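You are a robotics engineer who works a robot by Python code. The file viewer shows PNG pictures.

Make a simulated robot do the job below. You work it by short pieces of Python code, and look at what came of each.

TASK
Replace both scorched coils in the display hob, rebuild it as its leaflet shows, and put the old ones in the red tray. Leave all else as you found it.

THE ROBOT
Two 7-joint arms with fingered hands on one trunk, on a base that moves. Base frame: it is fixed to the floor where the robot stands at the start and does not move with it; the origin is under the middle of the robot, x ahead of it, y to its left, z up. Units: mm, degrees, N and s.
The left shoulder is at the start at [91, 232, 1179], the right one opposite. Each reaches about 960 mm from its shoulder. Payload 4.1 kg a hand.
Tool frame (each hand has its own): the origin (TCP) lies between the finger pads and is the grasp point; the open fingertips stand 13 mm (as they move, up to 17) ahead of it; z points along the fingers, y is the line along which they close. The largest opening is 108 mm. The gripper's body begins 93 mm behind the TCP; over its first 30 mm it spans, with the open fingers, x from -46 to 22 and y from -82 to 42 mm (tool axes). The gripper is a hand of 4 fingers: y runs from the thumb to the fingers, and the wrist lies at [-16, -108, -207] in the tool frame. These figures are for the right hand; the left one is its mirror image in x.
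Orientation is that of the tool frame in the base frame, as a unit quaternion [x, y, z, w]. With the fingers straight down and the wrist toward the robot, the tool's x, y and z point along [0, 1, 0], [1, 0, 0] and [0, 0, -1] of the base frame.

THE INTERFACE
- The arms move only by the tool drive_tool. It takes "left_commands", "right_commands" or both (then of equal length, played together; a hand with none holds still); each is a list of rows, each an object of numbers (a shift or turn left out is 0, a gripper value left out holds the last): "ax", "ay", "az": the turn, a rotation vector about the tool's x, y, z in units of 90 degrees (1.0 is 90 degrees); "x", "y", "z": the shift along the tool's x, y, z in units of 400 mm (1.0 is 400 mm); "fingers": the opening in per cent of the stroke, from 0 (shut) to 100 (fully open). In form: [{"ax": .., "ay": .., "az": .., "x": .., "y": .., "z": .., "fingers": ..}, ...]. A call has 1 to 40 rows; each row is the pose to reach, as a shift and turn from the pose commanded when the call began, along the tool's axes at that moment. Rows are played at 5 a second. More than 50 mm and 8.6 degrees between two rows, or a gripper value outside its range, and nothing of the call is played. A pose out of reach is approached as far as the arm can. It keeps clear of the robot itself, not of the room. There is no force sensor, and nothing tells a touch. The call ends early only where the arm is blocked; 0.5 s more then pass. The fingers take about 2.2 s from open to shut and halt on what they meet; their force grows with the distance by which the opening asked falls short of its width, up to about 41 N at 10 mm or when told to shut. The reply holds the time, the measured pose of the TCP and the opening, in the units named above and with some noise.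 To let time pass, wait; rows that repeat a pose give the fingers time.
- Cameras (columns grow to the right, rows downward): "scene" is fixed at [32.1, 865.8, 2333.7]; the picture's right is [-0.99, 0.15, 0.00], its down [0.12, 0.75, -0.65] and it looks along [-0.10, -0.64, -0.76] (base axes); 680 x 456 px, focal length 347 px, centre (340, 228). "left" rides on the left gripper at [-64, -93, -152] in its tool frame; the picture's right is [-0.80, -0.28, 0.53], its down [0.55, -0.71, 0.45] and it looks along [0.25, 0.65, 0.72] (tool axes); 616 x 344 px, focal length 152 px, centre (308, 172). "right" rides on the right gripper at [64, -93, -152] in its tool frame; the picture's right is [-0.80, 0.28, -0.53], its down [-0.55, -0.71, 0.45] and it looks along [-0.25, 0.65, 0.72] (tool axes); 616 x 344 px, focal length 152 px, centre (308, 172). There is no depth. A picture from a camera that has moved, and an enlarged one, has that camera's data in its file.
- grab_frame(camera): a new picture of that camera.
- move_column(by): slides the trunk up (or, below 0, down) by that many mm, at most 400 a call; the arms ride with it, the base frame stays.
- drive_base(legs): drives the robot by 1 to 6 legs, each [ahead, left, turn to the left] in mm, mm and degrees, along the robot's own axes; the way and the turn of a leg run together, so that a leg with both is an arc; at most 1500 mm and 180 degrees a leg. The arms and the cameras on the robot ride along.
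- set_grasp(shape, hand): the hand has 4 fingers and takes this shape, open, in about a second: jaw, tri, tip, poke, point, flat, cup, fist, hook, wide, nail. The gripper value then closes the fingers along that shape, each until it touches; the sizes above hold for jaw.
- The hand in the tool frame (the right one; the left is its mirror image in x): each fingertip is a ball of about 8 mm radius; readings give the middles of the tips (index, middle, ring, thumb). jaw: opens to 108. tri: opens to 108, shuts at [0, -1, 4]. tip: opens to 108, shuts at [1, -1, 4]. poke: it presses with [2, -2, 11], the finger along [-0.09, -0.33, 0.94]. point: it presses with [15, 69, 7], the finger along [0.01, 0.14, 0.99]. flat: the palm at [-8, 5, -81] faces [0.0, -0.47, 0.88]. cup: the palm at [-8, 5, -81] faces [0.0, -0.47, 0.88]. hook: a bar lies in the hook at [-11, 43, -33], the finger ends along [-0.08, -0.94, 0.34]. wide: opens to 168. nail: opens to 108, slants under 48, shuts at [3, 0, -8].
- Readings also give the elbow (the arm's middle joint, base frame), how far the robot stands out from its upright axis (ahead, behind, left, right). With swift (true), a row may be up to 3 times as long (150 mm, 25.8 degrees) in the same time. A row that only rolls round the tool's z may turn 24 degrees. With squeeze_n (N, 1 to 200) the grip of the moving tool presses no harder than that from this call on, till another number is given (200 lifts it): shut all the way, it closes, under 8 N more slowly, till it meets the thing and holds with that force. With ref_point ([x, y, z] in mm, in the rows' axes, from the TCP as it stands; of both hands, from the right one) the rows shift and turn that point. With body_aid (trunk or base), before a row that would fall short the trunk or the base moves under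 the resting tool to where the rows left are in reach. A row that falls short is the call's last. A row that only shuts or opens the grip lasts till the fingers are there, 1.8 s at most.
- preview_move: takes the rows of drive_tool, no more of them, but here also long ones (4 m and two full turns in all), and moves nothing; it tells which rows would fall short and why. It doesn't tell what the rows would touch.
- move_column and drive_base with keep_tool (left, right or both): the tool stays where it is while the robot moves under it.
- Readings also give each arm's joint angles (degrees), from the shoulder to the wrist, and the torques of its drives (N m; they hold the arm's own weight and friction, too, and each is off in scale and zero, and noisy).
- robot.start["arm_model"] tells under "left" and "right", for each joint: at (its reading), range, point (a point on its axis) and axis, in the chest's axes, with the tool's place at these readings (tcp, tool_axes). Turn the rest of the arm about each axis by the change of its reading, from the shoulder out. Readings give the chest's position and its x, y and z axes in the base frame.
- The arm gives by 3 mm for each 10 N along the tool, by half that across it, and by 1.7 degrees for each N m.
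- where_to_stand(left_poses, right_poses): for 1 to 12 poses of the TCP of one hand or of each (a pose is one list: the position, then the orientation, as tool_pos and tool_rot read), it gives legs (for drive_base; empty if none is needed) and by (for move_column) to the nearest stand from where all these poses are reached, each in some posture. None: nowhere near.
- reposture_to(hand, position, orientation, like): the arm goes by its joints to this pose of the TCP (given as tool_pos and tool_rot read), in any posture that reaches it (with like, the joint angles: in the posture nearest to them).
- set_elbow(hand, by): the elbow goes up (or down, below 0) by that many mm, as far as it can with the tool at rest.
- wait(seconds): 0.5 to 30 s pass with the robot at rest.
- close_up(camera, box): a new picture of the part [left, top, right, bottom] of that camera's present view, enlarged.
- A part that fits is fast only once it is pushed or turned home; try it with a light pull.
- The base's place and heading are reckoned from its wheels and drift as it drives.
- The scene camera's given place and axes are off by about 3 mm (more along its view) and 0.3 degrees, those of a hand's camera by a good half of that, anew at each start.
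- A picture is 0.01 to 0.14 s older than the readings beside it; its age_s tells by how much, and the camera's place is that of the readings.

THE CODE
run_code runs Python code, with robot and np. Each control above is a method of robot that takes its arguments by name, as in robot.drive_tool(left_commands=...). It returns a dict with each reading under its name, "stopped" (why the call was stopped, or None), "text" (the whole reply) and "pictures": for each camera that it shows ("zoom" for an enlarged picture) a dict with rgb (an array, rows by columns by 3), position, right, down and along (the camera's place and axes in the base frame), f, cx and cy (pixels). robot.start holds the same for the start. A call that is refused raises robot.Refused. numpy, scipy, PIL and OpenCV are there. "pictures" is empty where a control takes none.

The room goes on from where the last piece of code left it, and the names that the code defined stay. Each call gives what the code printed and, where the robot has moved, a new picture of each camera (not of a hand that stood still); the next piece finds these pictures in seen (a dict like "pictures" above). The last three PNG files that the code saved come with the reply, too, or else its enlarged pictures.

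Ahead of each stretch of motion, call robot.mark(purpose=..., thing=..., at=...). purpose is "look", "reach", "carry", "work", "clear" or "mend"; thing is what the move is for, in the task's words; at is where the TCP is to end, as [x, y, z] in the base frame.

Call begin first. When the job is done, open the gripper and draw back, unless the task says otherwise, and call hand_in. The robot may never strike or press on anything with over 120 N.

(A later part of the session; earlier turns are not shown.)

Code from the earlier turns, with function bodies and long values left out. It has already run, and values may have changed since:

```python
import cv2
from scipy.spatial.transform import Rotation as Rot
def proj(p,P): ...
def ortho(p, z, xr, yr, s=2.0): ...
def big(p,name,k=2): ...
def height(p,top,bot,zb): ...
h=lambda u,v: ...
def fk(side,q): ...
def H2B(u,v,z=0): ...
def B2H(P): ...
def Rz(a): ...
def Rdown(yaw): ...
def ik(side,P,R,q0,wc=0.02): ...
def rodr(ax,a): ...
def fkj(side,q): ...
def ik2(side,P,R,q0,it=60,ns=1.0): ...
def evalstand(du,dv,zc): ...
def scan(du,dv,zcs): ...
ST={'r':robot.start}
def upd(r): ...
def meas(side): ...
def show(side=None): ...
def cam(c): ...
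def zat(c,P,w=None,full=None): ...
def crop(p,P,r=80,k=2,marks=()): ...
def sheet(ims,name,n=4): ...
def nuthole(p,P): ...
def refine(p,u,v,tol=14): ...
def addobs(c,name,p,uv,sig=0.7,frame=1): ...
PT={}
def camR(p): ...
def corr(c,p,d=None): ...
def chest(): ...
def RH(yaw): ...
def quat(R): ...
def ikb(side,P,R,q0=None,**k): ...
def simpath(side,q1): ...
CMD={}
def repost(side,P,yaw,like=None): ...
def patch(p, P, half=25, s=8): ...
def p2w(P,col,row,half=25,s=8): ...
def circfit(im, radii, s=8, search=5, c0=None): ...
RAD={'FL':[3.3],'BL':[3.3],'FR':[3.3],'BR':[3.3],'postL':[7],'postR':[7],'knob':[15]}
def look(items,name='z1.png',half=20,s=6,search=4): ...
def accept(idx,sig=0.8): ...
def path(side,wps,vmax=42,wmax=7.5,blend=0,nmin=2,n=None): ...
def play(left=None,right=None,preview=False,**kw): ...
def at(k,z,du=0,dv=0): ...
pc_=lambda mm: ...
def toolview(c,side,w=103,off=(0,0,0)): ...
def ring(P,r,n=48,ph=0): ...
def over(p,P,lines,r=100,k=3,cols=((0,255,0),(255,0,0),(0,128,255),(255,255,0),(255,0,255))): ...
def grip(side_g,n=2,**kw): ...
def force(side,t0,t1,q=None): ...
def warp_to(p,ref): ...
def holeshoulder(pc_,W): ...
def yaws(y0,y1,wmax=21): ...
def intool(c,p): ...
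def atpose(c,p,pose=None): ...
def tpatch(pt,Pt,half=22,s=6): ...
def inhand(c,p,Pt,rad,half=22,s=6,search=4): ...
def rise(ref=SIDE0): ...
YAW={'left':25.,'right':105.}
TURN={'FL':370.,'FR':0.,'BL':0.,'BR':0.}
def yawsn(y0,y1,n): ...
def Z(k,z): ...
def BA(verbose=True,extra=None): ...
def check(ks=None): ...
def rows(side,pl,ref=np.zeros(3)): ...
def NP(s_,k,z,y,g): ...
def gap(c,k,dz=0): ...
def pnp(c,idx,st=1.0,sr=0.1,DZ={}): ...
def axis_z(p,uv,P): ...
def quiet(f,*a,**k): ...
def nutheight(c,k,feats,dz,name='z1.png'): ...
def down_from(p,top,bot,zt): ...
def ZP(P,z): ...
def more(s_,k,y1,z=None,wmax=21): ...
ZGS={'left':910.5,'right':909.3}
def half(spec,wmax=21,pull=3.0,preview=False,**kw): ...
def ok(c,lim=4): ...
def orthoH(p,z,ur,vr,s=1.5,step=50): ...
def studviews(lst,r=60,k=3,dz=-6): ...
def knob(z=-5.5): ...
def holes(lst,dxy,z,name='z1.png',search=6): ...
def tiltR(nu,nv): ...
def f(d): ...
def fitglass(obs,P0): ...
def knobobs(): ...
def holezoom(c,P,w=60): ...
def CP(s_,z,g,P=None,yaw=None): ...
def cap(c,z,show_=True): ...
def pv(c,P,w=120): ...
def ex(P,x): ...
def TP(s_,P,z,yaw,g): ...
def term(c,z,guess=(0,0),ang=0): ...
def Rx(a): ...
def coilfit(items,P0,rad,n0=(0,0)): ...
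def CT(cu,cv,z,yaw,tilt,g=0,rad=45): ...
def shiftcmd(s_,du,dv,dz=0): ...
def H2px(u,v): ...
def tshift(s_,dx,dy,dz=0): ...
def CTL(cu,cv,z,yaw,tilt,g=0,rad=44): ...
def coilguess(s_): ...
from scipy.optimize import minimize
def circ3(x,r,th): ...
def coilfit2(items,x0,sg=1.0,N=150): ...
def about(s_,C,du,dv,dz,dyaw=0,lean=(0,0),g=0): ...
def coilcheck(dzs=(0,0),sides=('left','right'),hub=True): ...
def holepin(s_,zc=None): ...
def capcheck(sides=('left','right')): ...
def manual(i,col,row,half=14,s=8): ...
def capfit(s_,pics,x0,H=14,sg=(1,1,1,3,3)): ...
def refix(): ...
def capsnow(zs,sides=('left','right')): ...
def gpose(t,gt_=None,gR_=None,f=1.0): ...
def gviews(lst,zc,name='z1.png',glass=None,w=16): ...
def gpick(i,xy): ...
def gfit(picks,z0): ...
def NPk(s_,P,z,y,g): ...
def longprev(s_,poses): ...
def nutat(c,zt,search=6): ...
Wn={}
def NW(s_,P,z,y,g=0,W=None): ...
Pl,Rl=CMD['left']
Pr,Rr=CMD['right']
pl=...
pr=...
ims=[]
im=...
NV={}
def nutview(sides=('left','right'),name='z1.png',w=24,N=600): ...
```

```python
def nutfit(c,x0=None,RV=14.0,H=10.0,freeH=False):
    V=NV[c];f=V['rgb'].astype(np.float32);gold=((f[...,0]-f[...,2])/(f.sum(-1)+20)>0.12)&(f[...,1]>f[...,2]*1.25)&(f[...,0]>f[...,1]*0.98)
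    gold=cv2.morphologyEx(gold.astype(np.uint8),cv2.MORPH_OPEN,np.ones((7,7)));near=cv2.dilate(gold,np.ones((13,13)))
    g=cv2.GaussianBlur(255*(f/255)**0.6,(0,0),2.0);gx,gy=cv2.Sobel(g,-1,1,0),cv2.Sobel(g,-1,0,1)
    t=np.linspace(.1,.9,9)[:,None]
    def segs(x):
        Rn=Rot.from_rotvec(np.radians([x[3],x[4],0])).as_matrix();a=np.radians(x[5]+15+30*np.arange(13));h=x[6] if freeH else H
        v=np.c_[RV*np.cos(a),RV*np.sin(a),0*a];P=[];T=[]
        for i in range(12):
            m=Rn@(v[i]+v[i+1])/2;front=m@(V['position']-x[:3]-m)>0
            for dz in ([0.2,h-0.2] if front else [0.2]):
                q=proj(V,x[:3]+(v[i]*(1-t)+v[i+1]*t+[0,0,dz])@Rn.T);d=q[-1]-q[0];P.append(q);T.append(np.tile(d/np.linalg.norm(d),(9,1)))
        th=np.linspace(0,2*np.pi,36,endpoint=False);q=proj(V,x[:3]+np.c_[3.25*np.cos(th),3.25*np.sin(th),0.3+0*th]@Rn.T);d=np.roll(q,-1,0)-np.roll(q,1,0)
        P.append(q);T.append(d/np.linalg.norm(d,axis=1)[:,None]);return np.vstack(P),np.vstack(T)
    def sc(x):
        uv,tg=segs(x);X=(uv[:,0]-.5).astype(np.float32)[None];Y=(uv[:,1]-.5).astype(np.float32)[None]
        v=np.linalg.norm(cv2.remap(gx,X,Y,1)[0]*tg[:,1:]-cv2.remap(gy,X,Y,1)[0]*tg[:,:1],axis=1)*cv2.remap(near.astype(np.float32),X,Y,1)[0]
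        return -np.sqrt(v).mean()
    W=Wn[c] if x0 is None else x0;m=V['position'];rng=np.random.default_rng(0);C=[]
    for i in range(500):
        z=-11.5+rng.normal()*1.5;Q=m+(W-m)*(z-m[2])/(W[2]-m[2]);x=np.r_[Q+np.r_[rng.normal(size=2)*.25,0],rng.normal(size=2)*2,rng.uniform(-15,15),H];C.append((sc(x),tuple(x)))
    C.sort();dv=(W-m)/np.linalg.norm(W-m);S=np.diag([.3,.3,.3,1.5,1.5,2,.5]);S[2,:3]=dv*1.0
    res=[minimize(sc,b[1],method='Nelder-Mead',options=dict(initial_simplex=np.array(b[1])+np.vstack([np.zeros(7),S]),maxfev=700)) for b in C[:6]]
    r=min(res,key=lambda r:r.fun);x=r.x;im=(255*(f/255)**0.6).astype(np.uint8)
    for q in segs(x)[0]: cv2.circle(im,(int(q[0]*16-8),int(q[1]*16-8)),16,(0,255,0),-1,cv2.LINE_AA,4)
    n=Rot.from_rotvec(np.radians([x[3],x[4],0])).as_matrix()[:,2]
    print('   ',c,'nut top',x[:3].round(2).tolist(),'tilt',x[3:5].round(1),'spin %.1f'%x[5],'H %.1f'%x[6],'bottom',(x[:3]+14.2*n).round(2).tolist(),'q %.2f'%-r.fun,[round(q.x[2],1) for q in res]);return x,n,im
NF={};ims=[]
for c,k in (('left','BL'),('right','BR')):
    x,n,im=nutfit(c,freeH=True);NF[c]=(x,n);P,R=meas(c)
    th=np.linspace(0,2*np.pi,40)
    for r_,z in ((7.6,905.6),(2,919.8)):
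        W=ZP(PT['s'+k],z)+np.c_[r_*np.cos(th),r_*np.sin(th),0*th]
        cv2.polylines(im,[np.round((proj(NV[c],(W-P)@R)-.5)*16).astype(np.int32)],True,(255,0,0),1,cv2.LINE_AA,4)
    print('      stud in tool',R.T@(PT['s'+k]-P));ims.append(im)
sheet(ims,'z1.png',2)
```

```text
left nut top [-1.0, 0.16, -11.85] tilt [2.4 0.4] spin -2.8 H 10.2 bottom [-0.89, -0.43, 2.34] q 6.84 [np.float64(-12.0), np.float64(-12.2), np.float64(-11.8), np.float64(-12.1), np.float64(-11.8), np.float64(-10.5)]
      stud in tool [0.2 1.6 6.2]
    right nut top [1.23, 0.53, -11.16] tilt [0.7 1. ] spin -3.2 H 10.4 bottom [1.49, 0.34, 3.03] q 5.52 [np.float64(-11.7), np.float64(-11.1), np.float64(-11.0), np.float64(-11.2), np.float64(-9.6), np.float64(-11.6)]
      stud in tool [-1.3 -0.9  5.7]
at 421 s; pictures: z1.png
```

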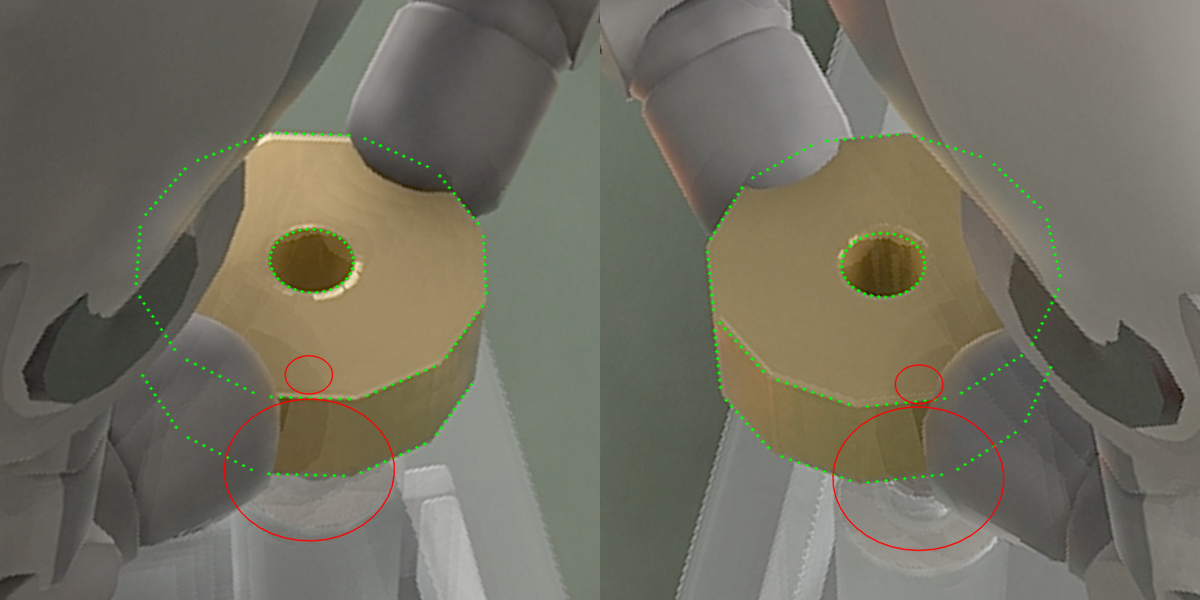

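```python
RAD['postL']=RAD['postR']=[6.8];PT['postL']=H2B(6.5,111.7,901.0);PT['postR']=H2B(5.2,-118.2,900.8)
look([('left','postL'),('left','oL1'),('right','postR'),('right','oR1'),('right','oR2'),('right','knob'),('right','sFR')],half=22,s=6,search=4)
```

```text
0 left postL [  8.9 112.6 901. ] d [2.4 0.9 0. ] scale 1.002 q 6.3
out left oL1
1 right postR [   5.1 -118.2  900.8] d [-0.1 -0.   0. ] scale 1.010 q 8.2
2 right oR1 [   9.  -153.6  899. ] d [4.  3.6 0. ] scale 0.953 q 2.1
3 right oR2 [   6.6 -170.6  899. ] d [ 1.7 -3.4  0. ] scale 1.002 q 2.0
4 right knob [  3.8   8.1 931.8] d [-1.9  1.2  0. ] scale 1.025 q 6.4
5 right sFR [ -91.  -184.3  919.8] d [-3.8  0.4  0. ] scale 0.954 q 4.2
at 421 s; pictures: z1.png
```

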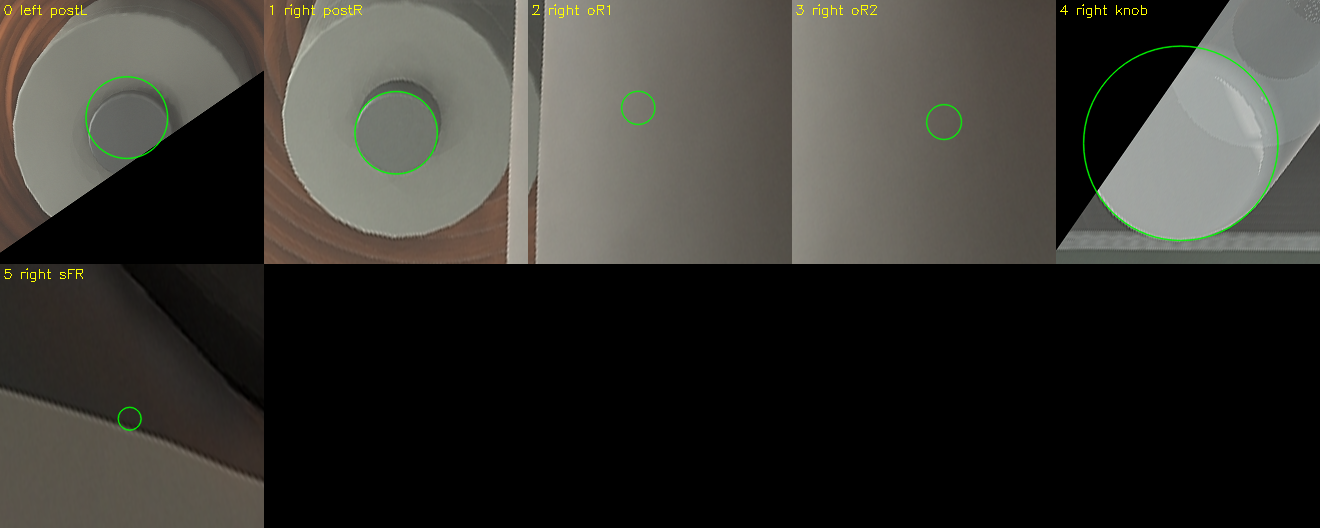

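```python
def hshift(s_,du,dv,dz=0,g=0,dyaw=0):
    P,R=CMD[s_];C=P+R@np.r_[NF[s_][0][:2],0];T=Rz(dyaw)
    return (C+T@(P-C)+H2B(du,dv)-H2B(0,0)+[0,0,dz],T@R,g)
play(left=[hshift('left',1.1*f,2.1*f,-1.3*f) for f in (.6,1,1)],right=[hshift('right',0.1*f,2.8*f,-1.3*f) for f in (.6,1,1)])
def nutover(KS,fit=True,name='z1.png'):
    nutview(tuple(KS),name);ims=[]
    for c,k in KS.items():
        if fit: x,n,im=nutfit(c,x0=NF[c][0][:3] if c in NF else None,H=10.3);NF[c]=(x,n)
        else: im=(255*(NV[c]['rgb']/255.)**0.6).astype(np.uint8)
        x,n=NF[c];P,R=meas(c);th=np.linspace(0,2*np.pi,40);B=P+R@(x[:3]+14.2*n)
        for C,col in ((PT['s'+k],(255,0,0)),(B,(0,255,255))):
            W=ZP(C,905.1)+np.c_[8*np.cos(th),8*np.sin(th),0*th]
            for q in proj(NV[c],(W-P)@R): cv2.circle(im,(int(q[0]*16-8),int(q[1]*16-8)),14,col,-1,cv2.LINE_AA,4)
        print('      nut bottom',B2H(B),'stud',B2H(PT['s'+k]));ims.append(im)
    sheet(ims,name,2)
nutover({'left':'BL','right':'BR'})
```

```text
left t 422.5 hob [ 97.7 198.5 923.7] err [-1.3 -1.6 -1. ] rot [0.1, 0.3, -0.0] w 21.6 tips [-1.7, 17.8, -7.7] [-1.3, -18.2, -8.9] q [28, 39, -32, 107, 11, -103, 81]
right t 422.5 hob [  96.2 -182.5  925. ] err [ 0.  -0.6  1.3] rot [-0.1, 0.0, -0.3] w 21.3 tips [1.4, 17.6, -7.6] [1.2, -18.0, -9.9] q [84, 10, -90, 56, 103, -108, -164]
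    left nut top [-1.04, -0.15, -12.08] tilt [0.3 0.5] spin -1.9 H 9.7 bottom [-0.92, -0.23, 2.12] q 6.95 [np.float64(-11.9), np.float64(-12.1), np.float64(-12.1), np.float64(-12.0), np.float64(-12.1), np.float64(-12.1)]
      nut bottom [ 98.2 197.6 921.6] stud [ 98.9 197.9 919.8]
    right nut top [1.6, -0.07, -12.2] tilt [1.6 0.7] spin -3.5 H 10.3 bottom [1.77, -0.48, 1.99] q 5.61 [np.float64(-11.6), np.float64(-12.2), np.float64(-12.1), np.float64(-12.1), np.float64(-11.9), np.float64(-12.2)]
      nut bottom [  97.8 -183.4  923. ] stud [  96.8 -185.9  919.7]
at 422 s; pictures: scene, right, z1.png
```

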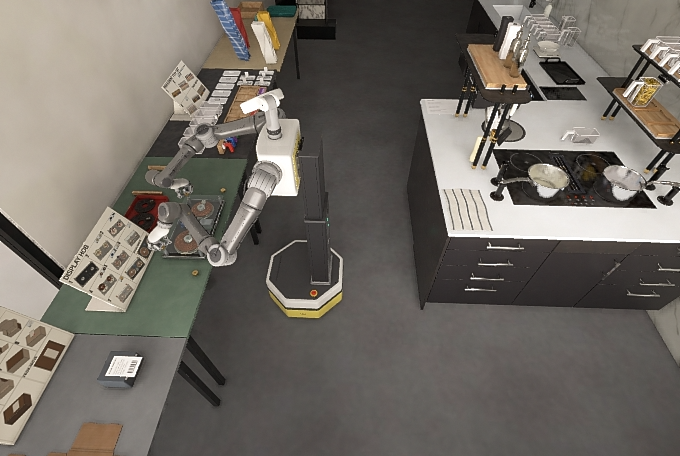

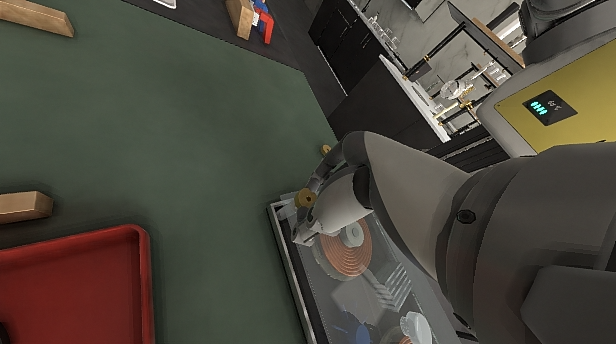

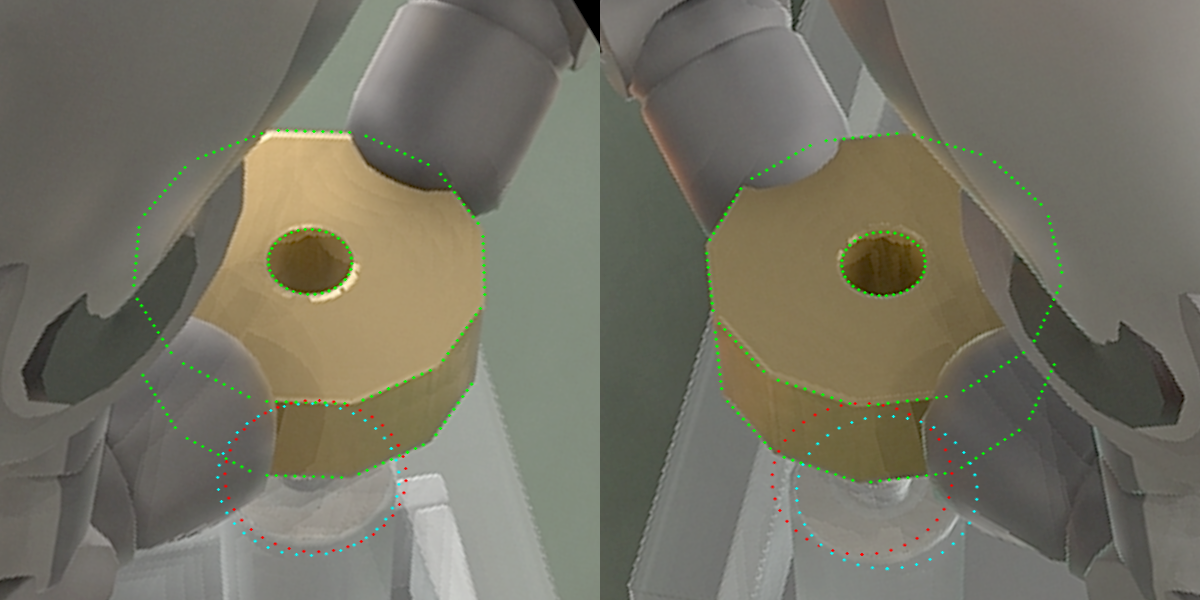

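```python
TQ={s_:ST['r'][s_+'_joint torques'] for s_ in ('left','right')}
zs=[1,2.2,3.6,5.2,7,8.5,9]
play(left=[hshift('left',0.2,0.5,-z) for z in zs],right=[hshift('right',0,-0.7,-z-.3) for z in zs])
for s_ in TQ: print(s_,force(s_,TQ[s_],ST['r'][s_+'_joint torques'])[0])
nutover({'left':'BL','right':'BR'})
```

```text
left t 424.4 hob [ 98.4 198.2 917.5] err [-0.8 -2.4  1.8] rot [0.3, 0.0, -0.0] w 22.1 tips [-1.7, 17.8, -7.7] [-1.5, -19.1, -8.8] q [27, 38, -32, 106, 10, -102, 81]
right t 424.4 hob [  97.9 -183.5  918.5] err [ 1.7 -0.9  4.1] rot [-0.3, -0.0, -0.3] w 22.1 tips [3.3, 18.0, -8.5] [1.2, -18.0, -9.9] q [84, 10, -90, 54, 102, -108, -165]
left [ 4.   0.5 -3.6]
right [  1.5  -0.8 -10.3]
    left nut top [-0.94, -0.57, -12.91] tilt [0.3 0.1] spin -2.3 H 11.3 bottom [-0.91, -0.63, 1.29] q 7.11 [np.float64(-12.8), np.float64(-12.9), np.float64(-12.8), np.float64(-12.9), np.float64(-12.9), np.float64(-12.8)]
      nut bottom [ 98.6 197.1 916.2] stud [ 98.9 197.9 919.8]
    right nut top [1.77, -0.31, -13.59] tilt [ 0.2 -0.5] spin -3.4 H 11.5 bottom [1.63, -0.35, 0.6] q 5.71 [np.float64(-12.2), np.float64(-13.6), np.float64(-13.6), np.float64(-13.6), np.float64(-14.3), np.float64(-13.7)]
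      nut bottom [  99.3 -184.4  917.9] stud [  96.8 -185.9  919.7]
at 424 s; pictures: scene, right, left, z1.png
```

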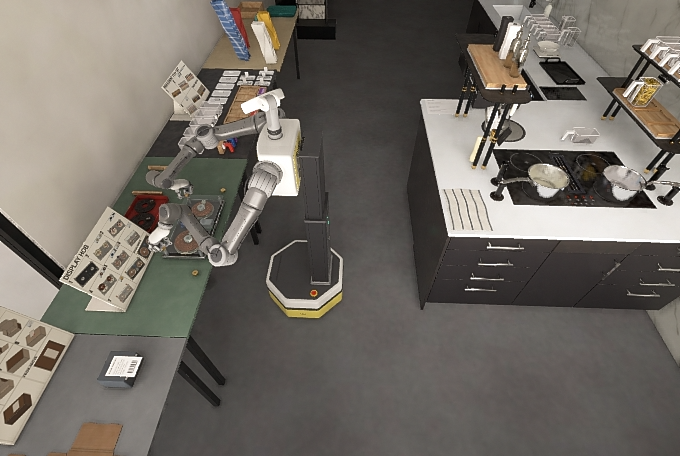

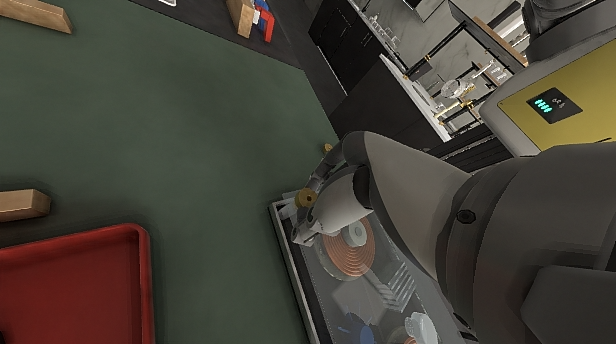

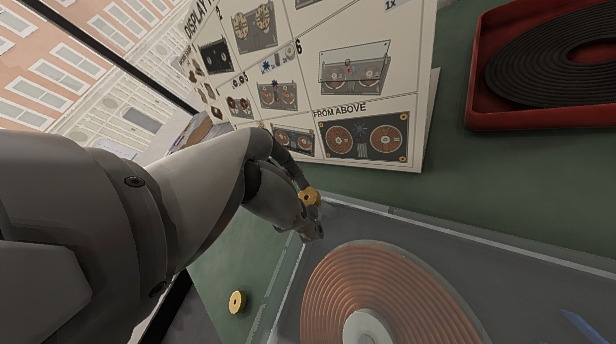

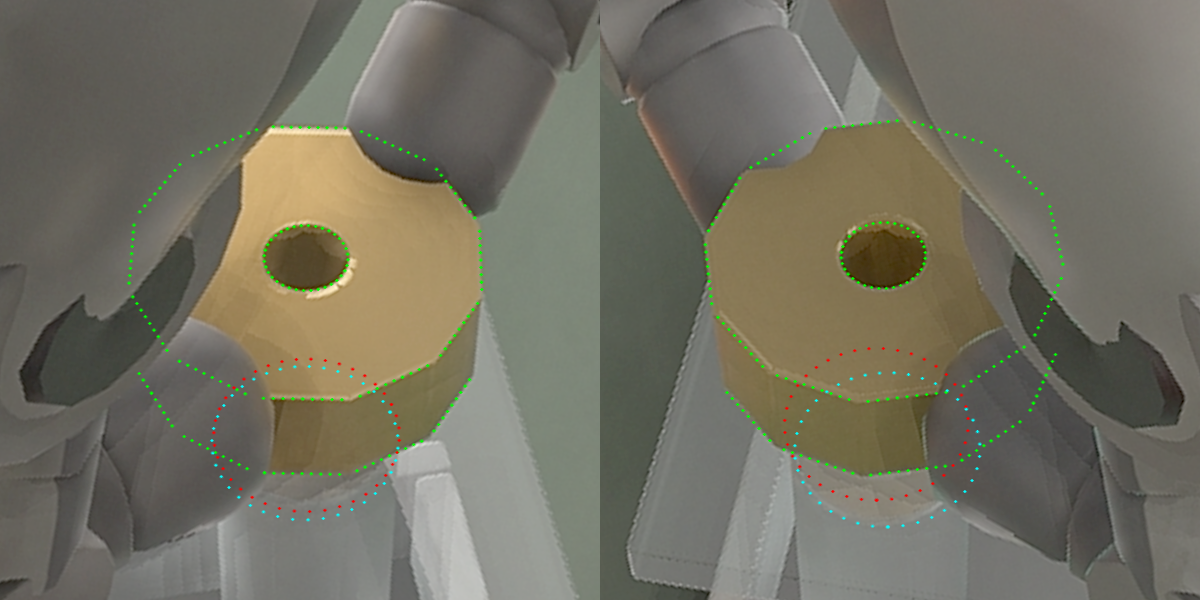

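```python
cam('scene')
def sview(c,P,w=22,N=500,marks=()):
    raw=zat(c,P,60 if c=='scene' else None);p=corr(c,raw);d=np.linalg.norm(P-p['position']);al=(P-p['position'])/d
    rt=np.cross(al,[0,0,1.]);rt/=np.linalg.norm(rt);dn=np.cross(al,rt);f=N/2*d/w
    V=dict(position=p['position'],right=rt,down=dn,along=al,f=f,cx=N/2,cy=N/2)
    X,Y=np.meshgrid(np.arange(N)+.5,np.arange(N)+.5);Q=p['position']+d*(al+((X-N/2)/f)[...,None]*rt+((Y-N/2)/f)[...,None]*dn)
    uv=proj(p,Q).astype(np.float32);im=cv2.remap(p['rgb'],uv[...,0]-.5,uv[...,1]-.5,cv2.INTER_CUBIC);im=(255*(im/255.)**0.7).astype(np.uint8)
    for z in marks:
        q=proj(V,ZP(P,z));cv2.drawMarker(im,(int(q[0]),int(q[1])),(255,0,0),0,7,1);cv2.putText(im,str(z),(int(q[0])+150,int(q[1])),0,.4,(255,255,0),1)
    return im
sheet([sview('scene',ZP(PT['s'+k],918),30,marks=(905.6,919.8,928.1,932)) for k in ('BL','BR')],'z1.png',2)
```

```text
at 424 s; pictures: z1.png
```

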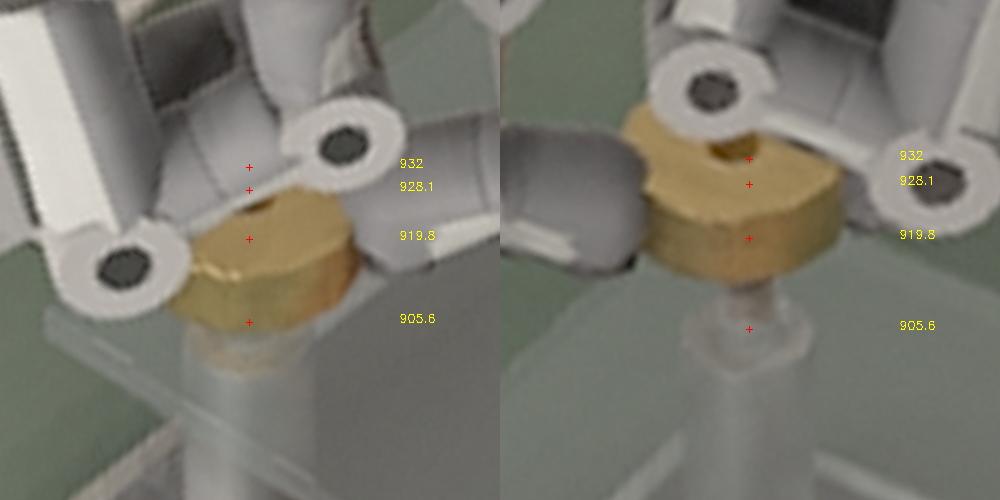

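```python
robot.mark(purpose='mend',thing='right thumb nut onto its stud',at=[float(x) for x in CMD['right'][0]])
play(right=[hshift('right',-0.7*f,-1.2*f,z) for f,z in ((0,3),(.5,6.2),(1,7),(1,7))])
print(force('right',TQ['right'],ST['r']['right_joint torques'])[0])
nutover({'right':'BR'},name='z2.png');cam('scene')
sheet([sview('scene',ZP(PT['s'+k],918),30,marks=(905.6,919.8,928.1,934)) for k in ('BR',)],'z1.png',1)
```

```text
right t 425.7 hob [  95.7 -185.1  920.9] err [ 0.2 -1.3 -0.5] rot [-0.1, 0.0, -0.3] w 21.4 tips [2.6, 17.9, -7.6] [1.2, -18.0, -9.9] q [84, 10, -90, 56, 102, -108, -164]
[ 0.7 -0.   0.1]
    right nut top [1.81, -0.35, -12.57] tilt [1.2 0.6] spin -4.0 H 9.8 bottom [1.97, -0.65, 1.62] q 5.77 [np.float64(-12.6), np.float64(-12.7), np.float64(-12.0), np.float64(-12.6), np.float64(-11.7), np.float64(-12.6)]
      nut bottom [  97.6 -186.1  919.3] stud [  96.8 -185.9  919.7]
at 426 s; pictures: scene, z2.png, z1.png
```

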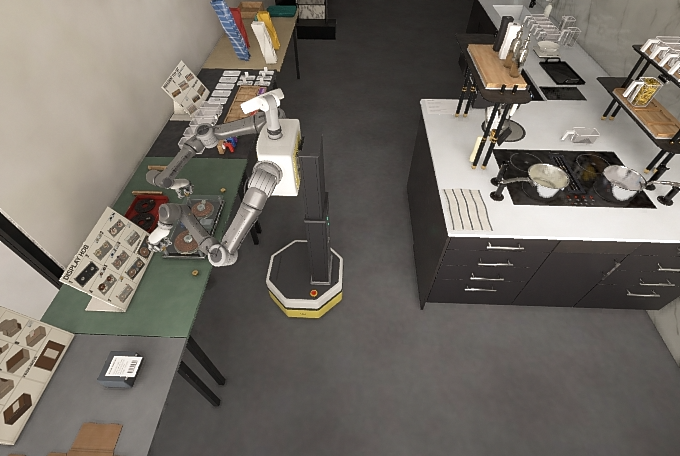

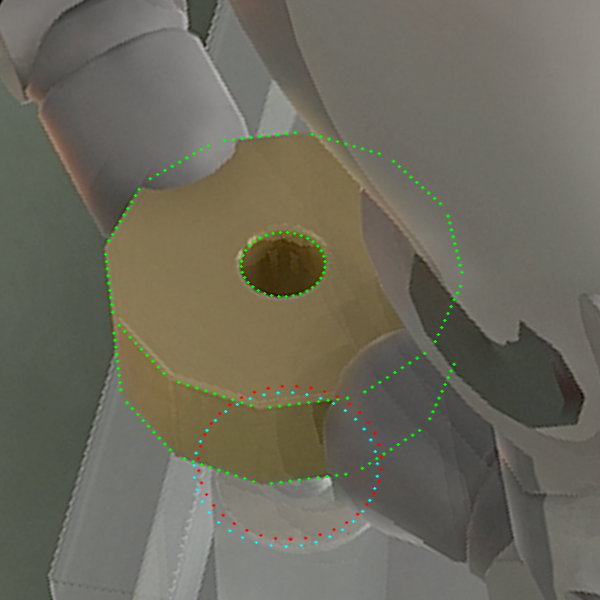

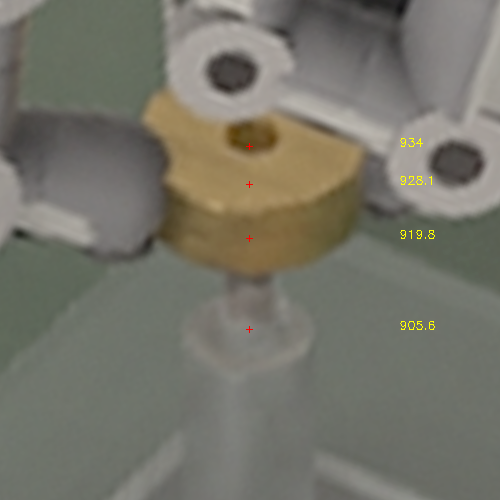

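```python
robot.mark(purpose='carry',thing='right thumb nut onto its stud',at=[float(x) for x in CMD['right'][0]-[0,0,8]])
play(right=[hshift('right',-0.1,0.6,-z) for z in (0.2,0.8,1.6,2.6,3.8,5)])
print(force('right',TQ['right'],ST['r']['right_joint torques'])[0])
nutover({'right':'BR'},name='z2.png');cam('scene')
sheet([sview('scene',ZP(PT['s'+k],918),30,marks=(905.6,919.8,928.1,934)) for k in ('BR',)],'z1.png',1)
```

```text
right t 427.4 hob [  97.  -184.6  917.7] err [ 1.6 -1.4  1.3] rot [-0.1, 0.0, -0.3] w 21.5 tips [2.6, 17.9, -7.6] [1.2, -18.0, -9.9] q [84, 10, -90, 55, 102, -108, -165]
[ 0.7 -0.5 -0. ]
    right nut top [1.82, -0.24, -12.48] tilt [1.4 0.3] spin -3.4 H 10.8 bottom [1.9, -0.58, 1.72] q 5.77 [np.float64(-12.5), np.float64(-12.6), np.float64(-12.5), np.float64(-12.4), np.float64(-12.5), np.float64(-12.5)]
      nut bottom [  98.7 -185.5  916. ] stud [  96.8 -185.9  919.7]
at 427 s; pictures: scene, right, z2.png, z1.png
```

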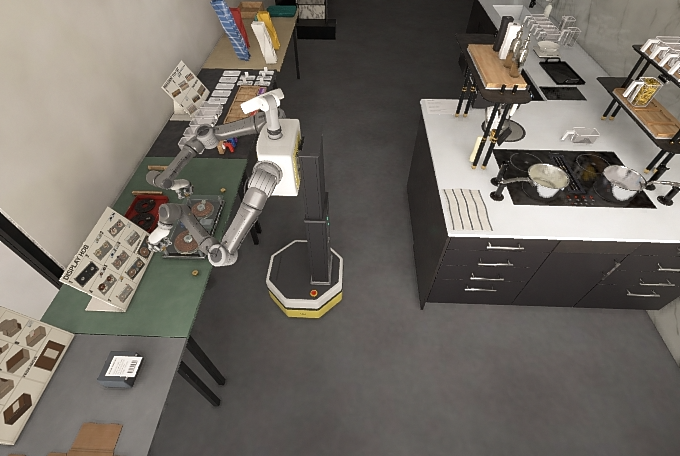

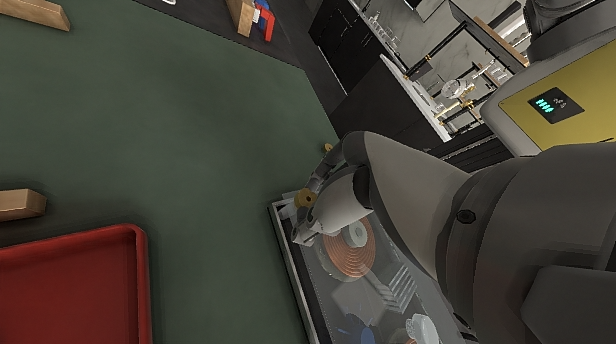

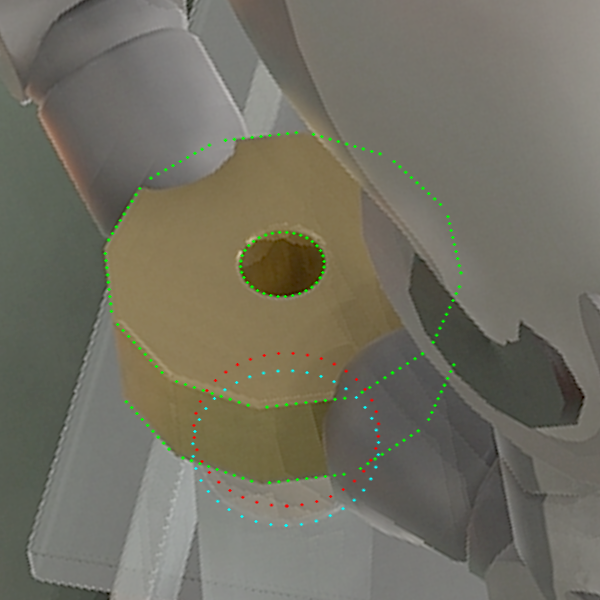

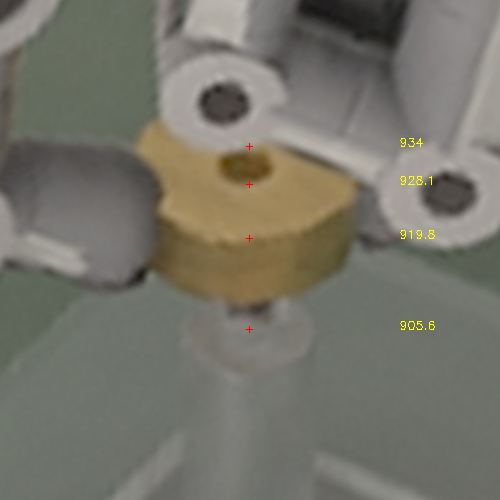

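```python
robot.mark(purpose='work',thing='screw down the two back thumb nuts',at=[float(x) for x in ZP(PT['sBR'],909.5)])
def first(s_,k,y0,y1,z0,z1,n,pre=2):
    P,R=CMD[s_];N0=NP(s_,k,P[2],y0,0);off=P-N0[0];out=[]
    for i in range(pre): out.append((ZP(P,P[2]+(z0-P[2])*(i+1)/pre),R,0))
    for i,y in enumerate(yawsn(y0,y1,n)):
        q=NP(s_,k,z0+(z1-z0)*(i+1)/n,y,0);out.append((q[0]+off*max(0,1-(i+1)/4),q[1],0))
    return out
pl=first('left','BL',45,-195,914.0,913.0,13,3);pr=first('right','BR',225,-15,912.0,911.2,13,3)
play(left=pl,right=pr,squeeze_n=15)
YAW.update(left=-195,right=-15);TURN['BL']=TURN['BR']=1550-240
for s_ in ('left','right'): print(ST['r'][s_+'_elbow'])
cam('scene');a=[sview('scene',ZP(PT['s'+k],918),30,marks=(905.6,923.8,928.1)) for k in ('BL','BR')];sheet(a,'z2.png',2)
nutover({'left':'BL','right':'BR'})
```

```text
left t 431.4 hob [ 99.1 197.  915.5] err [-0.7  0.1  2.5] rot [0.1, 0.1, 0.1] w 20.9 tips [-1.7, 17.8, -7.7] [-1.3, -17.6, -9.3] q [71, 45, -80, 66, 102, -108, -158]
right t 431.4 hob [  97.2 -186.2  913.8] err [0.6 0.7 2.6] rot [0.2, 0.1, 0.0] w 22.3 tips [1.2, 17.4, -7.1] [1.2, -18.0, -9.9] q [54, 28, -71, 104, 22, -93, 95]
[575.8, -226.3, 1237.5]
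[394.7, -956.3, 1099.3]
    left nut top [-1.06, 0.42, -12.94] tilt [0.7 1.7] spin -5.5 H 8.8 bottom [-0.64, 0.25, 1.25] q 5.36 [np.float64(-11.8), np.float64(-13.0), np.float64(-12.9), np.float64(-12.6), np.float64(-13.1), np.float64(-13.0)]
      nut bottom [ 99.1 197.7 914.3] stud [ 98.9 197.9 919.8]
    right nut top [1.06, -0.25, -12.08] tilt [-1.1 -1.1] spin -6.4 H 11.6 bottom [0.79, 0.02, 2.12] q 5.89 [np.float64(-12.5), np.float64(-12.2), np.float64(-12.4), np.float64(-12.1), np.float64(-12.4), np.float64(-12.4)]
      nut bottom [  97.4 -185.4  911.7] stud [  96.8 -185.9  919.7]
at 431 s; pictures: scene, right, left, z2.png, z1.png
```

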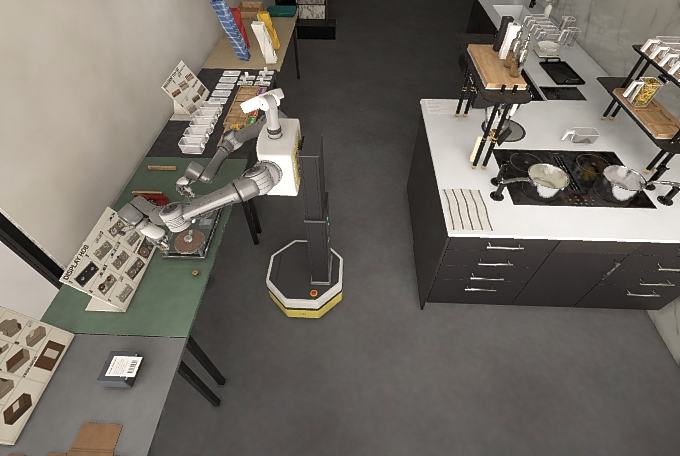

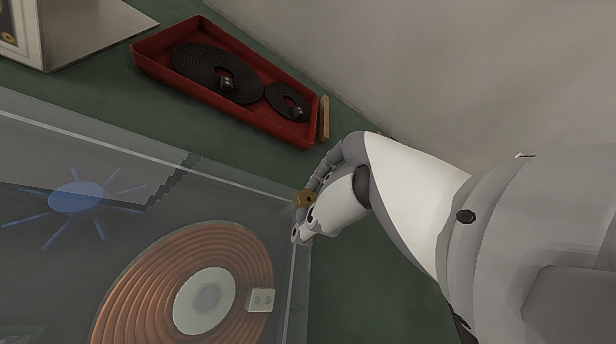

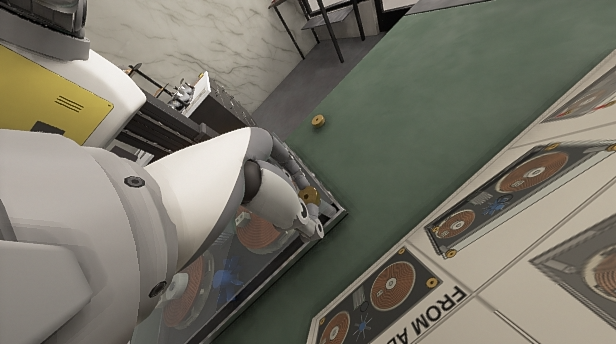

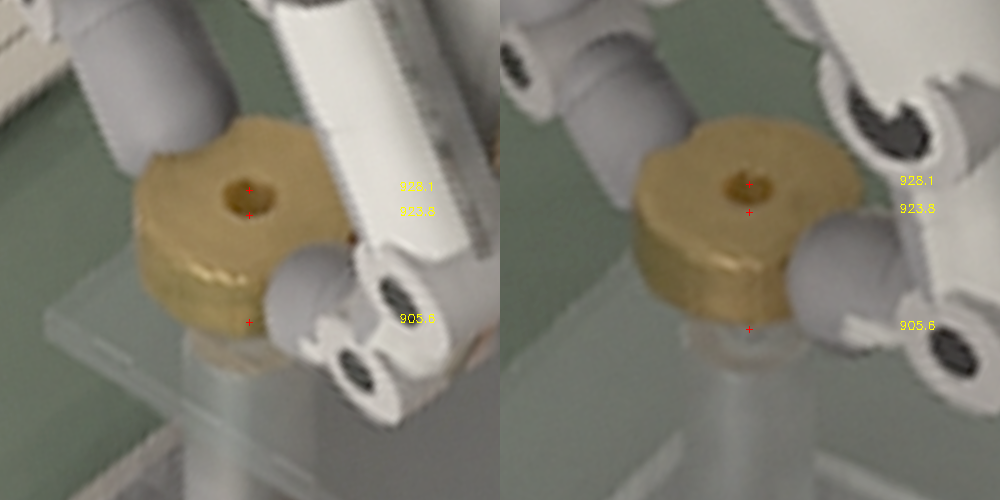

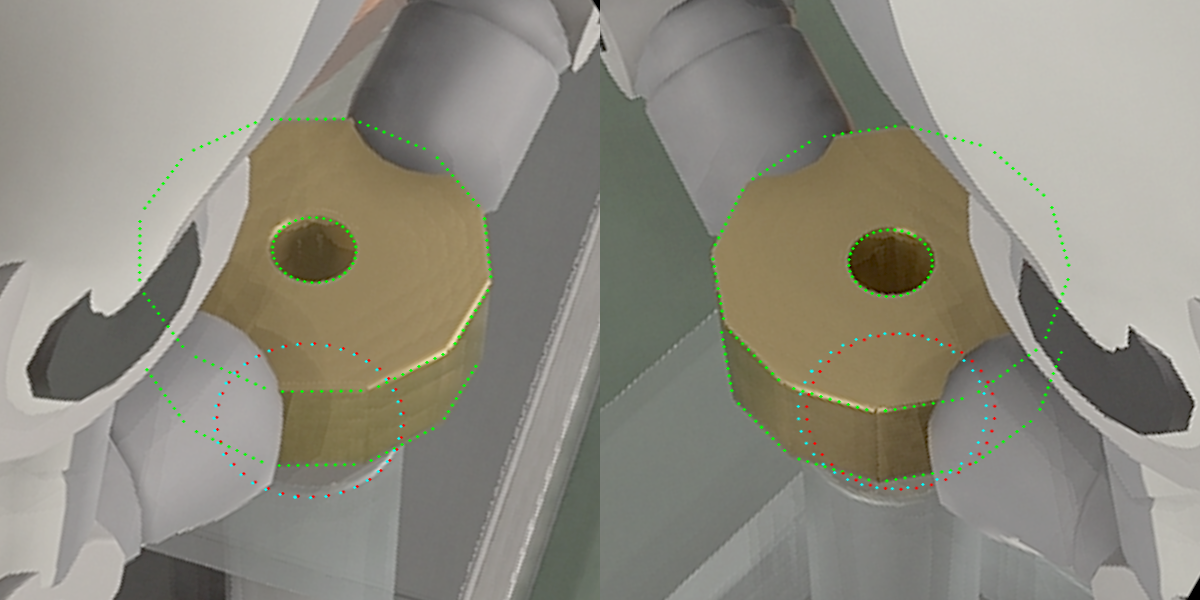

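```python
HI={'BL':45,'BR':225,'FL':25,'FR':255};LO={'BL':-195,'BR':-15,'FL':-215,'FR':15}
def cycle(KS,lo=None,sq=15,pull=-1.0):
    quiet(half,{s_:(k,'back',HI[k]) for s_,k in KS.items()})
    if ST['r'].get('stopped'): print('STOPPED in back stroke',ST['r']['stopped']);return False
    half({s_:(k,'turn',LO[k] if lo is None else lo[k]) for s_,k in KS.items()},pull=pull,squeeze_n=sq)
    return not ST['r'].get('stopped')
KS={'left':'BL','right':'BR'}
cycle(KS)
def nstate(KS):
    cam('scene');sheet([sview('scene',ZP(PT['s'+k],918),22,marks=(905.6,923.8,928.1)) for k in KS.values()],'z2.png',2)
    nutover(KS);print([ST['r'][s_+'_elbow'] for s_ in KS])
nstate(KS)
```

```text
left t 442.6 hob [100.3 197.7 912.9] err [0.5 0.8 0.4] rot [-0.4, -0.1, -0.1] w 23.5 tips [-1.9, 19.1, -7.3] [-0.4, -18.2, -10.2] q [72, 45, -83, 66, 103, -106, -159]
right t 442.6 hob [  96.5 -185.9  913.5] err [-0.   0.9  2.2] rot [0.2, -0.2, 0.1] w 21.2 tips [1.9, 18.6, -8.0] [0.8, -19.2, -9.0] q [62, 32, -81, 105, 28, -89, 104]
{'FL': 1570.0, 'FR': 1590.0, 'BL': 1070, 'BR': 1070}
    left nut top [0.27, 2.05, -13.29] tilt [-2.9 -2.5] spin -14.3 H 10.9 bottom [-0.34, 2.78, 0.88] q 4.87 [np.float64(-11.4), np.float64(-10.1), np.float64(-6.6), np.float64(-13.3), np.float64(-9.3), np.float64(-6.9)]
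      nut bottom [ 97.7 198.8 912. ] stud [ 98.9 197.9 919.8]
    right nut top [0.52, -0.36, -11.76] tilt [-1.  -1.2] spin 6.9 H 11.8 bottom [0.24, -0.11, 2.43] q 5.86 [np.float64(-12.0), np.float64(-12.2), np.float64(-11.8), np.float64(-11.8), np.float64(-12.1), np.float64(-13.2)]
      nut bottom [  96.5 -185.6  911.1] stud [  96.8 -185.9  919.7]
[[575.8, -224.1, 1242.6], [415.6, -969.9, 1148.4]]
at 443 s; pictures: scene, left, z2.png, z1.png
```

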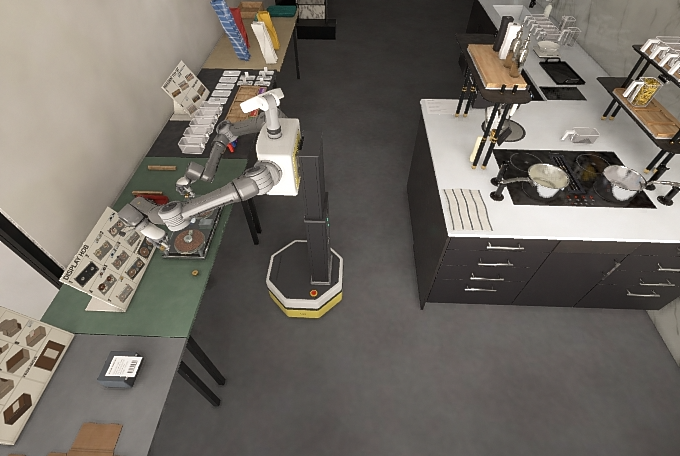

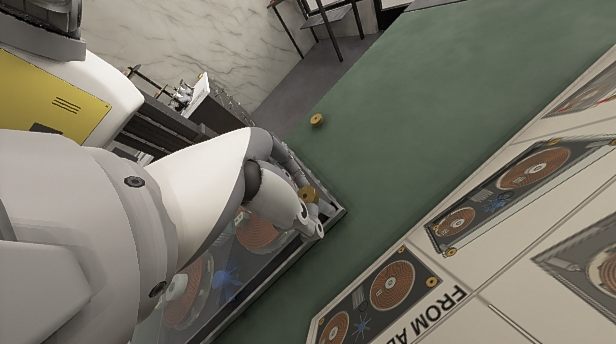

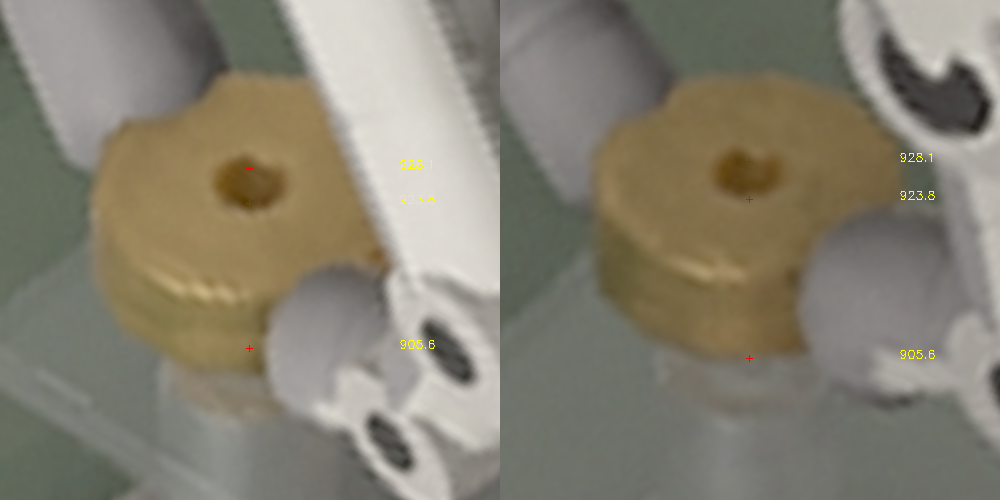

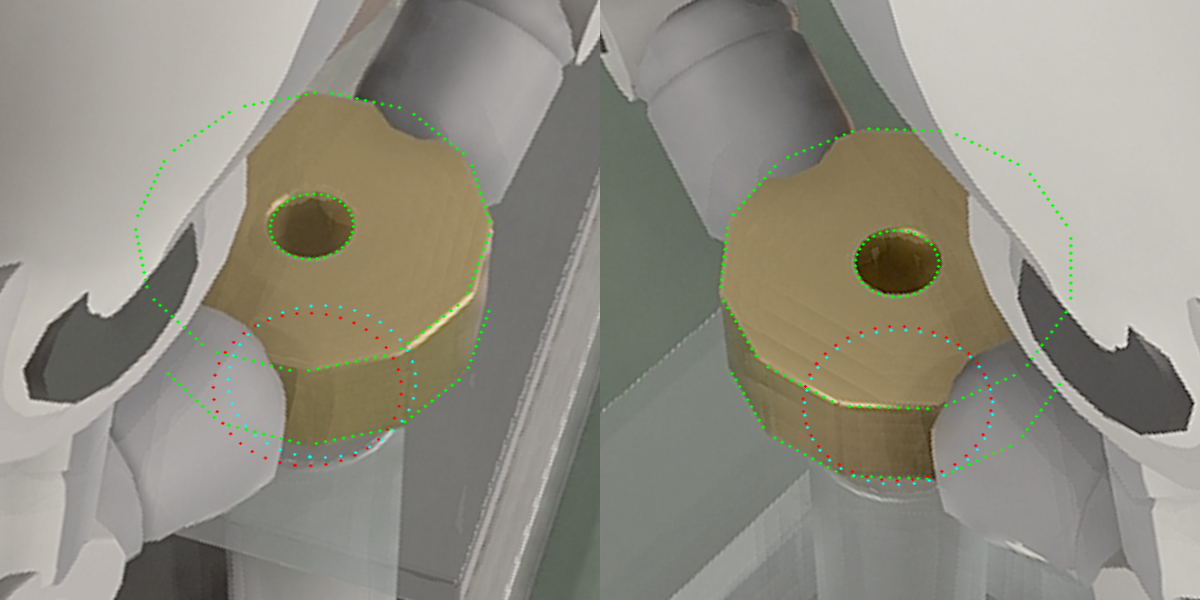

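```python
ZGS['left']=911.4
def sheight(k):
    cam('scene');P=ZP(PT['s'+k],925);raw=zat('scene',P,60);p=corr('scene',raw);best=[]
    g=cv2.GaussianBlur(p['rgb'].astype(np.float32),(0,0),1.5);gx,gy=cv2.Sobel(g,-1,1,0),cv2.Sobel(g,-1,0,1);th=np.linspace(0,2*np.pi,60,endpoint=False)
    rt=np.cross(P-p['position'],[0,0,1.]);rt/=np.linalg.norm(rt)
    for z in np.arange(922,936,.1):
        for e in np.arange(-1,1.01,.25):
            uv=proj(p,ZP(P,z)+e*rt+np.c_[3.3*np.cos(th),3.3*np.sin(th),0*th]);tg=np.roll(uv,-1,0)-np.roll(uv,1,0);tg/=np.linalg.norm(tg,axis=1)[:,None]
            X=(uv[:,0]-.5).astype(np.float32)[None];Y=(uv[:,1]-.5).astype(np.float32)[None]
            v=(cv2.remap(gx,X,Y,1)[0]*tg[:,1:]-cv2.remap(gy,X,Y,1)[0]*tg[:,:1])[:,:2].sum(1);best.append((abs(v.mean()),z,e))
    b=max(best);print('   ',k,'top z %.1f (rise %.1f, thread says %.1f) side %.1f q %.0f'%(b[1],b[1]-923.8,TURN[k]/360,b[2],b[0]));return b[1]
for k in KS.values(): sheight(k)
for i in range(2):
    if not cycle(KS): break
    for k in KS.values(): sheight(k)
    if not all(ok(s_)[0] for s_ in KS): break
nstate(KS)
```

```text
BL top z 926.4 (rise 2.6, thread says 3.0) side 0.0 q 163
    BR top z 926.1 (rise 2.3, thread says 3.0) side 0.0 q 95
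left t 454.5 hob [100.8 196.9 911.9] err [ 1.  -0.  -0.8] rot [-0.5, 0.2, 0.1] w 21.7 tips [-2.1, 18.2, -7.8] [-0.8, -17.1, -9.6] q [73, 45, -85, 66, 105, -105, -159]
right t 454.5 hob [  95.9 -186.7  911.1] err [-0.6  0.1  0.5] rot [0.4, -0.3, 0.3] w 21.3 tips [1.4, 17.9, -8.0] [1.2, -18.2, -9.3] q [62, 32, -80, 105, 28, -89, 104]
{'FL': 1570.0, 'FR': 1590.0, 'BL': 830, 'BR': 830}
    BL top z 925.8 (rise 2.0, thread says 2.3) side 0.0 q 160
    BR top z 925.6 (rise 1.8, thread says 2.3) side 0.0 q 110
    left nut in hand [ -0.7   0.9 -14.7] 18
    right nut in hand [  0.7   0.1 -12.3] 19
left t 466.4 hob [100.9 196.1 912.8] err [ 1.1 -0.8  0.8] rot [-0.2, -0.1, -0.1] w 21.6 tips [-1.3, 18.4, -7.6] [-0.3, -17.5, -9.4] q [74, 45, -87, 67, 106, -104, -159]
right t 466.4 hob [  97.9 -186.7  910.4] err [1.3 0.2 0.5] rot [0.3, -0.2, 0.0] w 21.0 tips [2.3, 17.1, -8.3] [0.1, -18.4, -8.8] q [61, 32, -80, 105, 28, -89, 103]
{'FL': 1570.0, 'FR': 1590.0, 'BL': 590, 'BR': 590}
    BL top z 925.2 (rise 1.4, thread says 1.6) side 0.0 q 170
    BR top z 924.9 (rise 1.1, thread says 1.6) side 0.0 q 100
    left nut in hand [ -1.8   0.9 -14.8] 18
    right nut in hand [  1.7  -1.8 -14.1] 19
    left nut top [-1.43, 1.38, -14.3] tilt [0.  1.1] spin 10.7 H 11.0 bottom [-1.14, 1.38, -0.11] q 5.42 [np.float64(-14.3), np.float64(-14.8), np.float64(-15.2), np.float64(-14.8), np.float64(-13.9), np.float64(-14.4)]
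      nut bottom [ 99.9 197.6 912.9] stud [ 98.9 197.9 919.8]
    right nut top [1.02, -0.67, -12.49] tilt [-1.1 -1.3] spin 7.8 H 10.6 bottom [0.69, -0.39, 1.7] q 6.47 [np.float64(-12.2), np.float64(-12.6), np.float64(-12.4), np.float64(-13.5), np.float64(-12.5), np.float64(-12.4)]
      nut bottom [  97.7 -185.9  908.7] stud [  96.8 -185.9  919.7]
[[575.6, -229.2, 1248.6], [414.2, -966.1, 1142.2]]
at 466 s; pictures: scene, z2.png, z1.png
```

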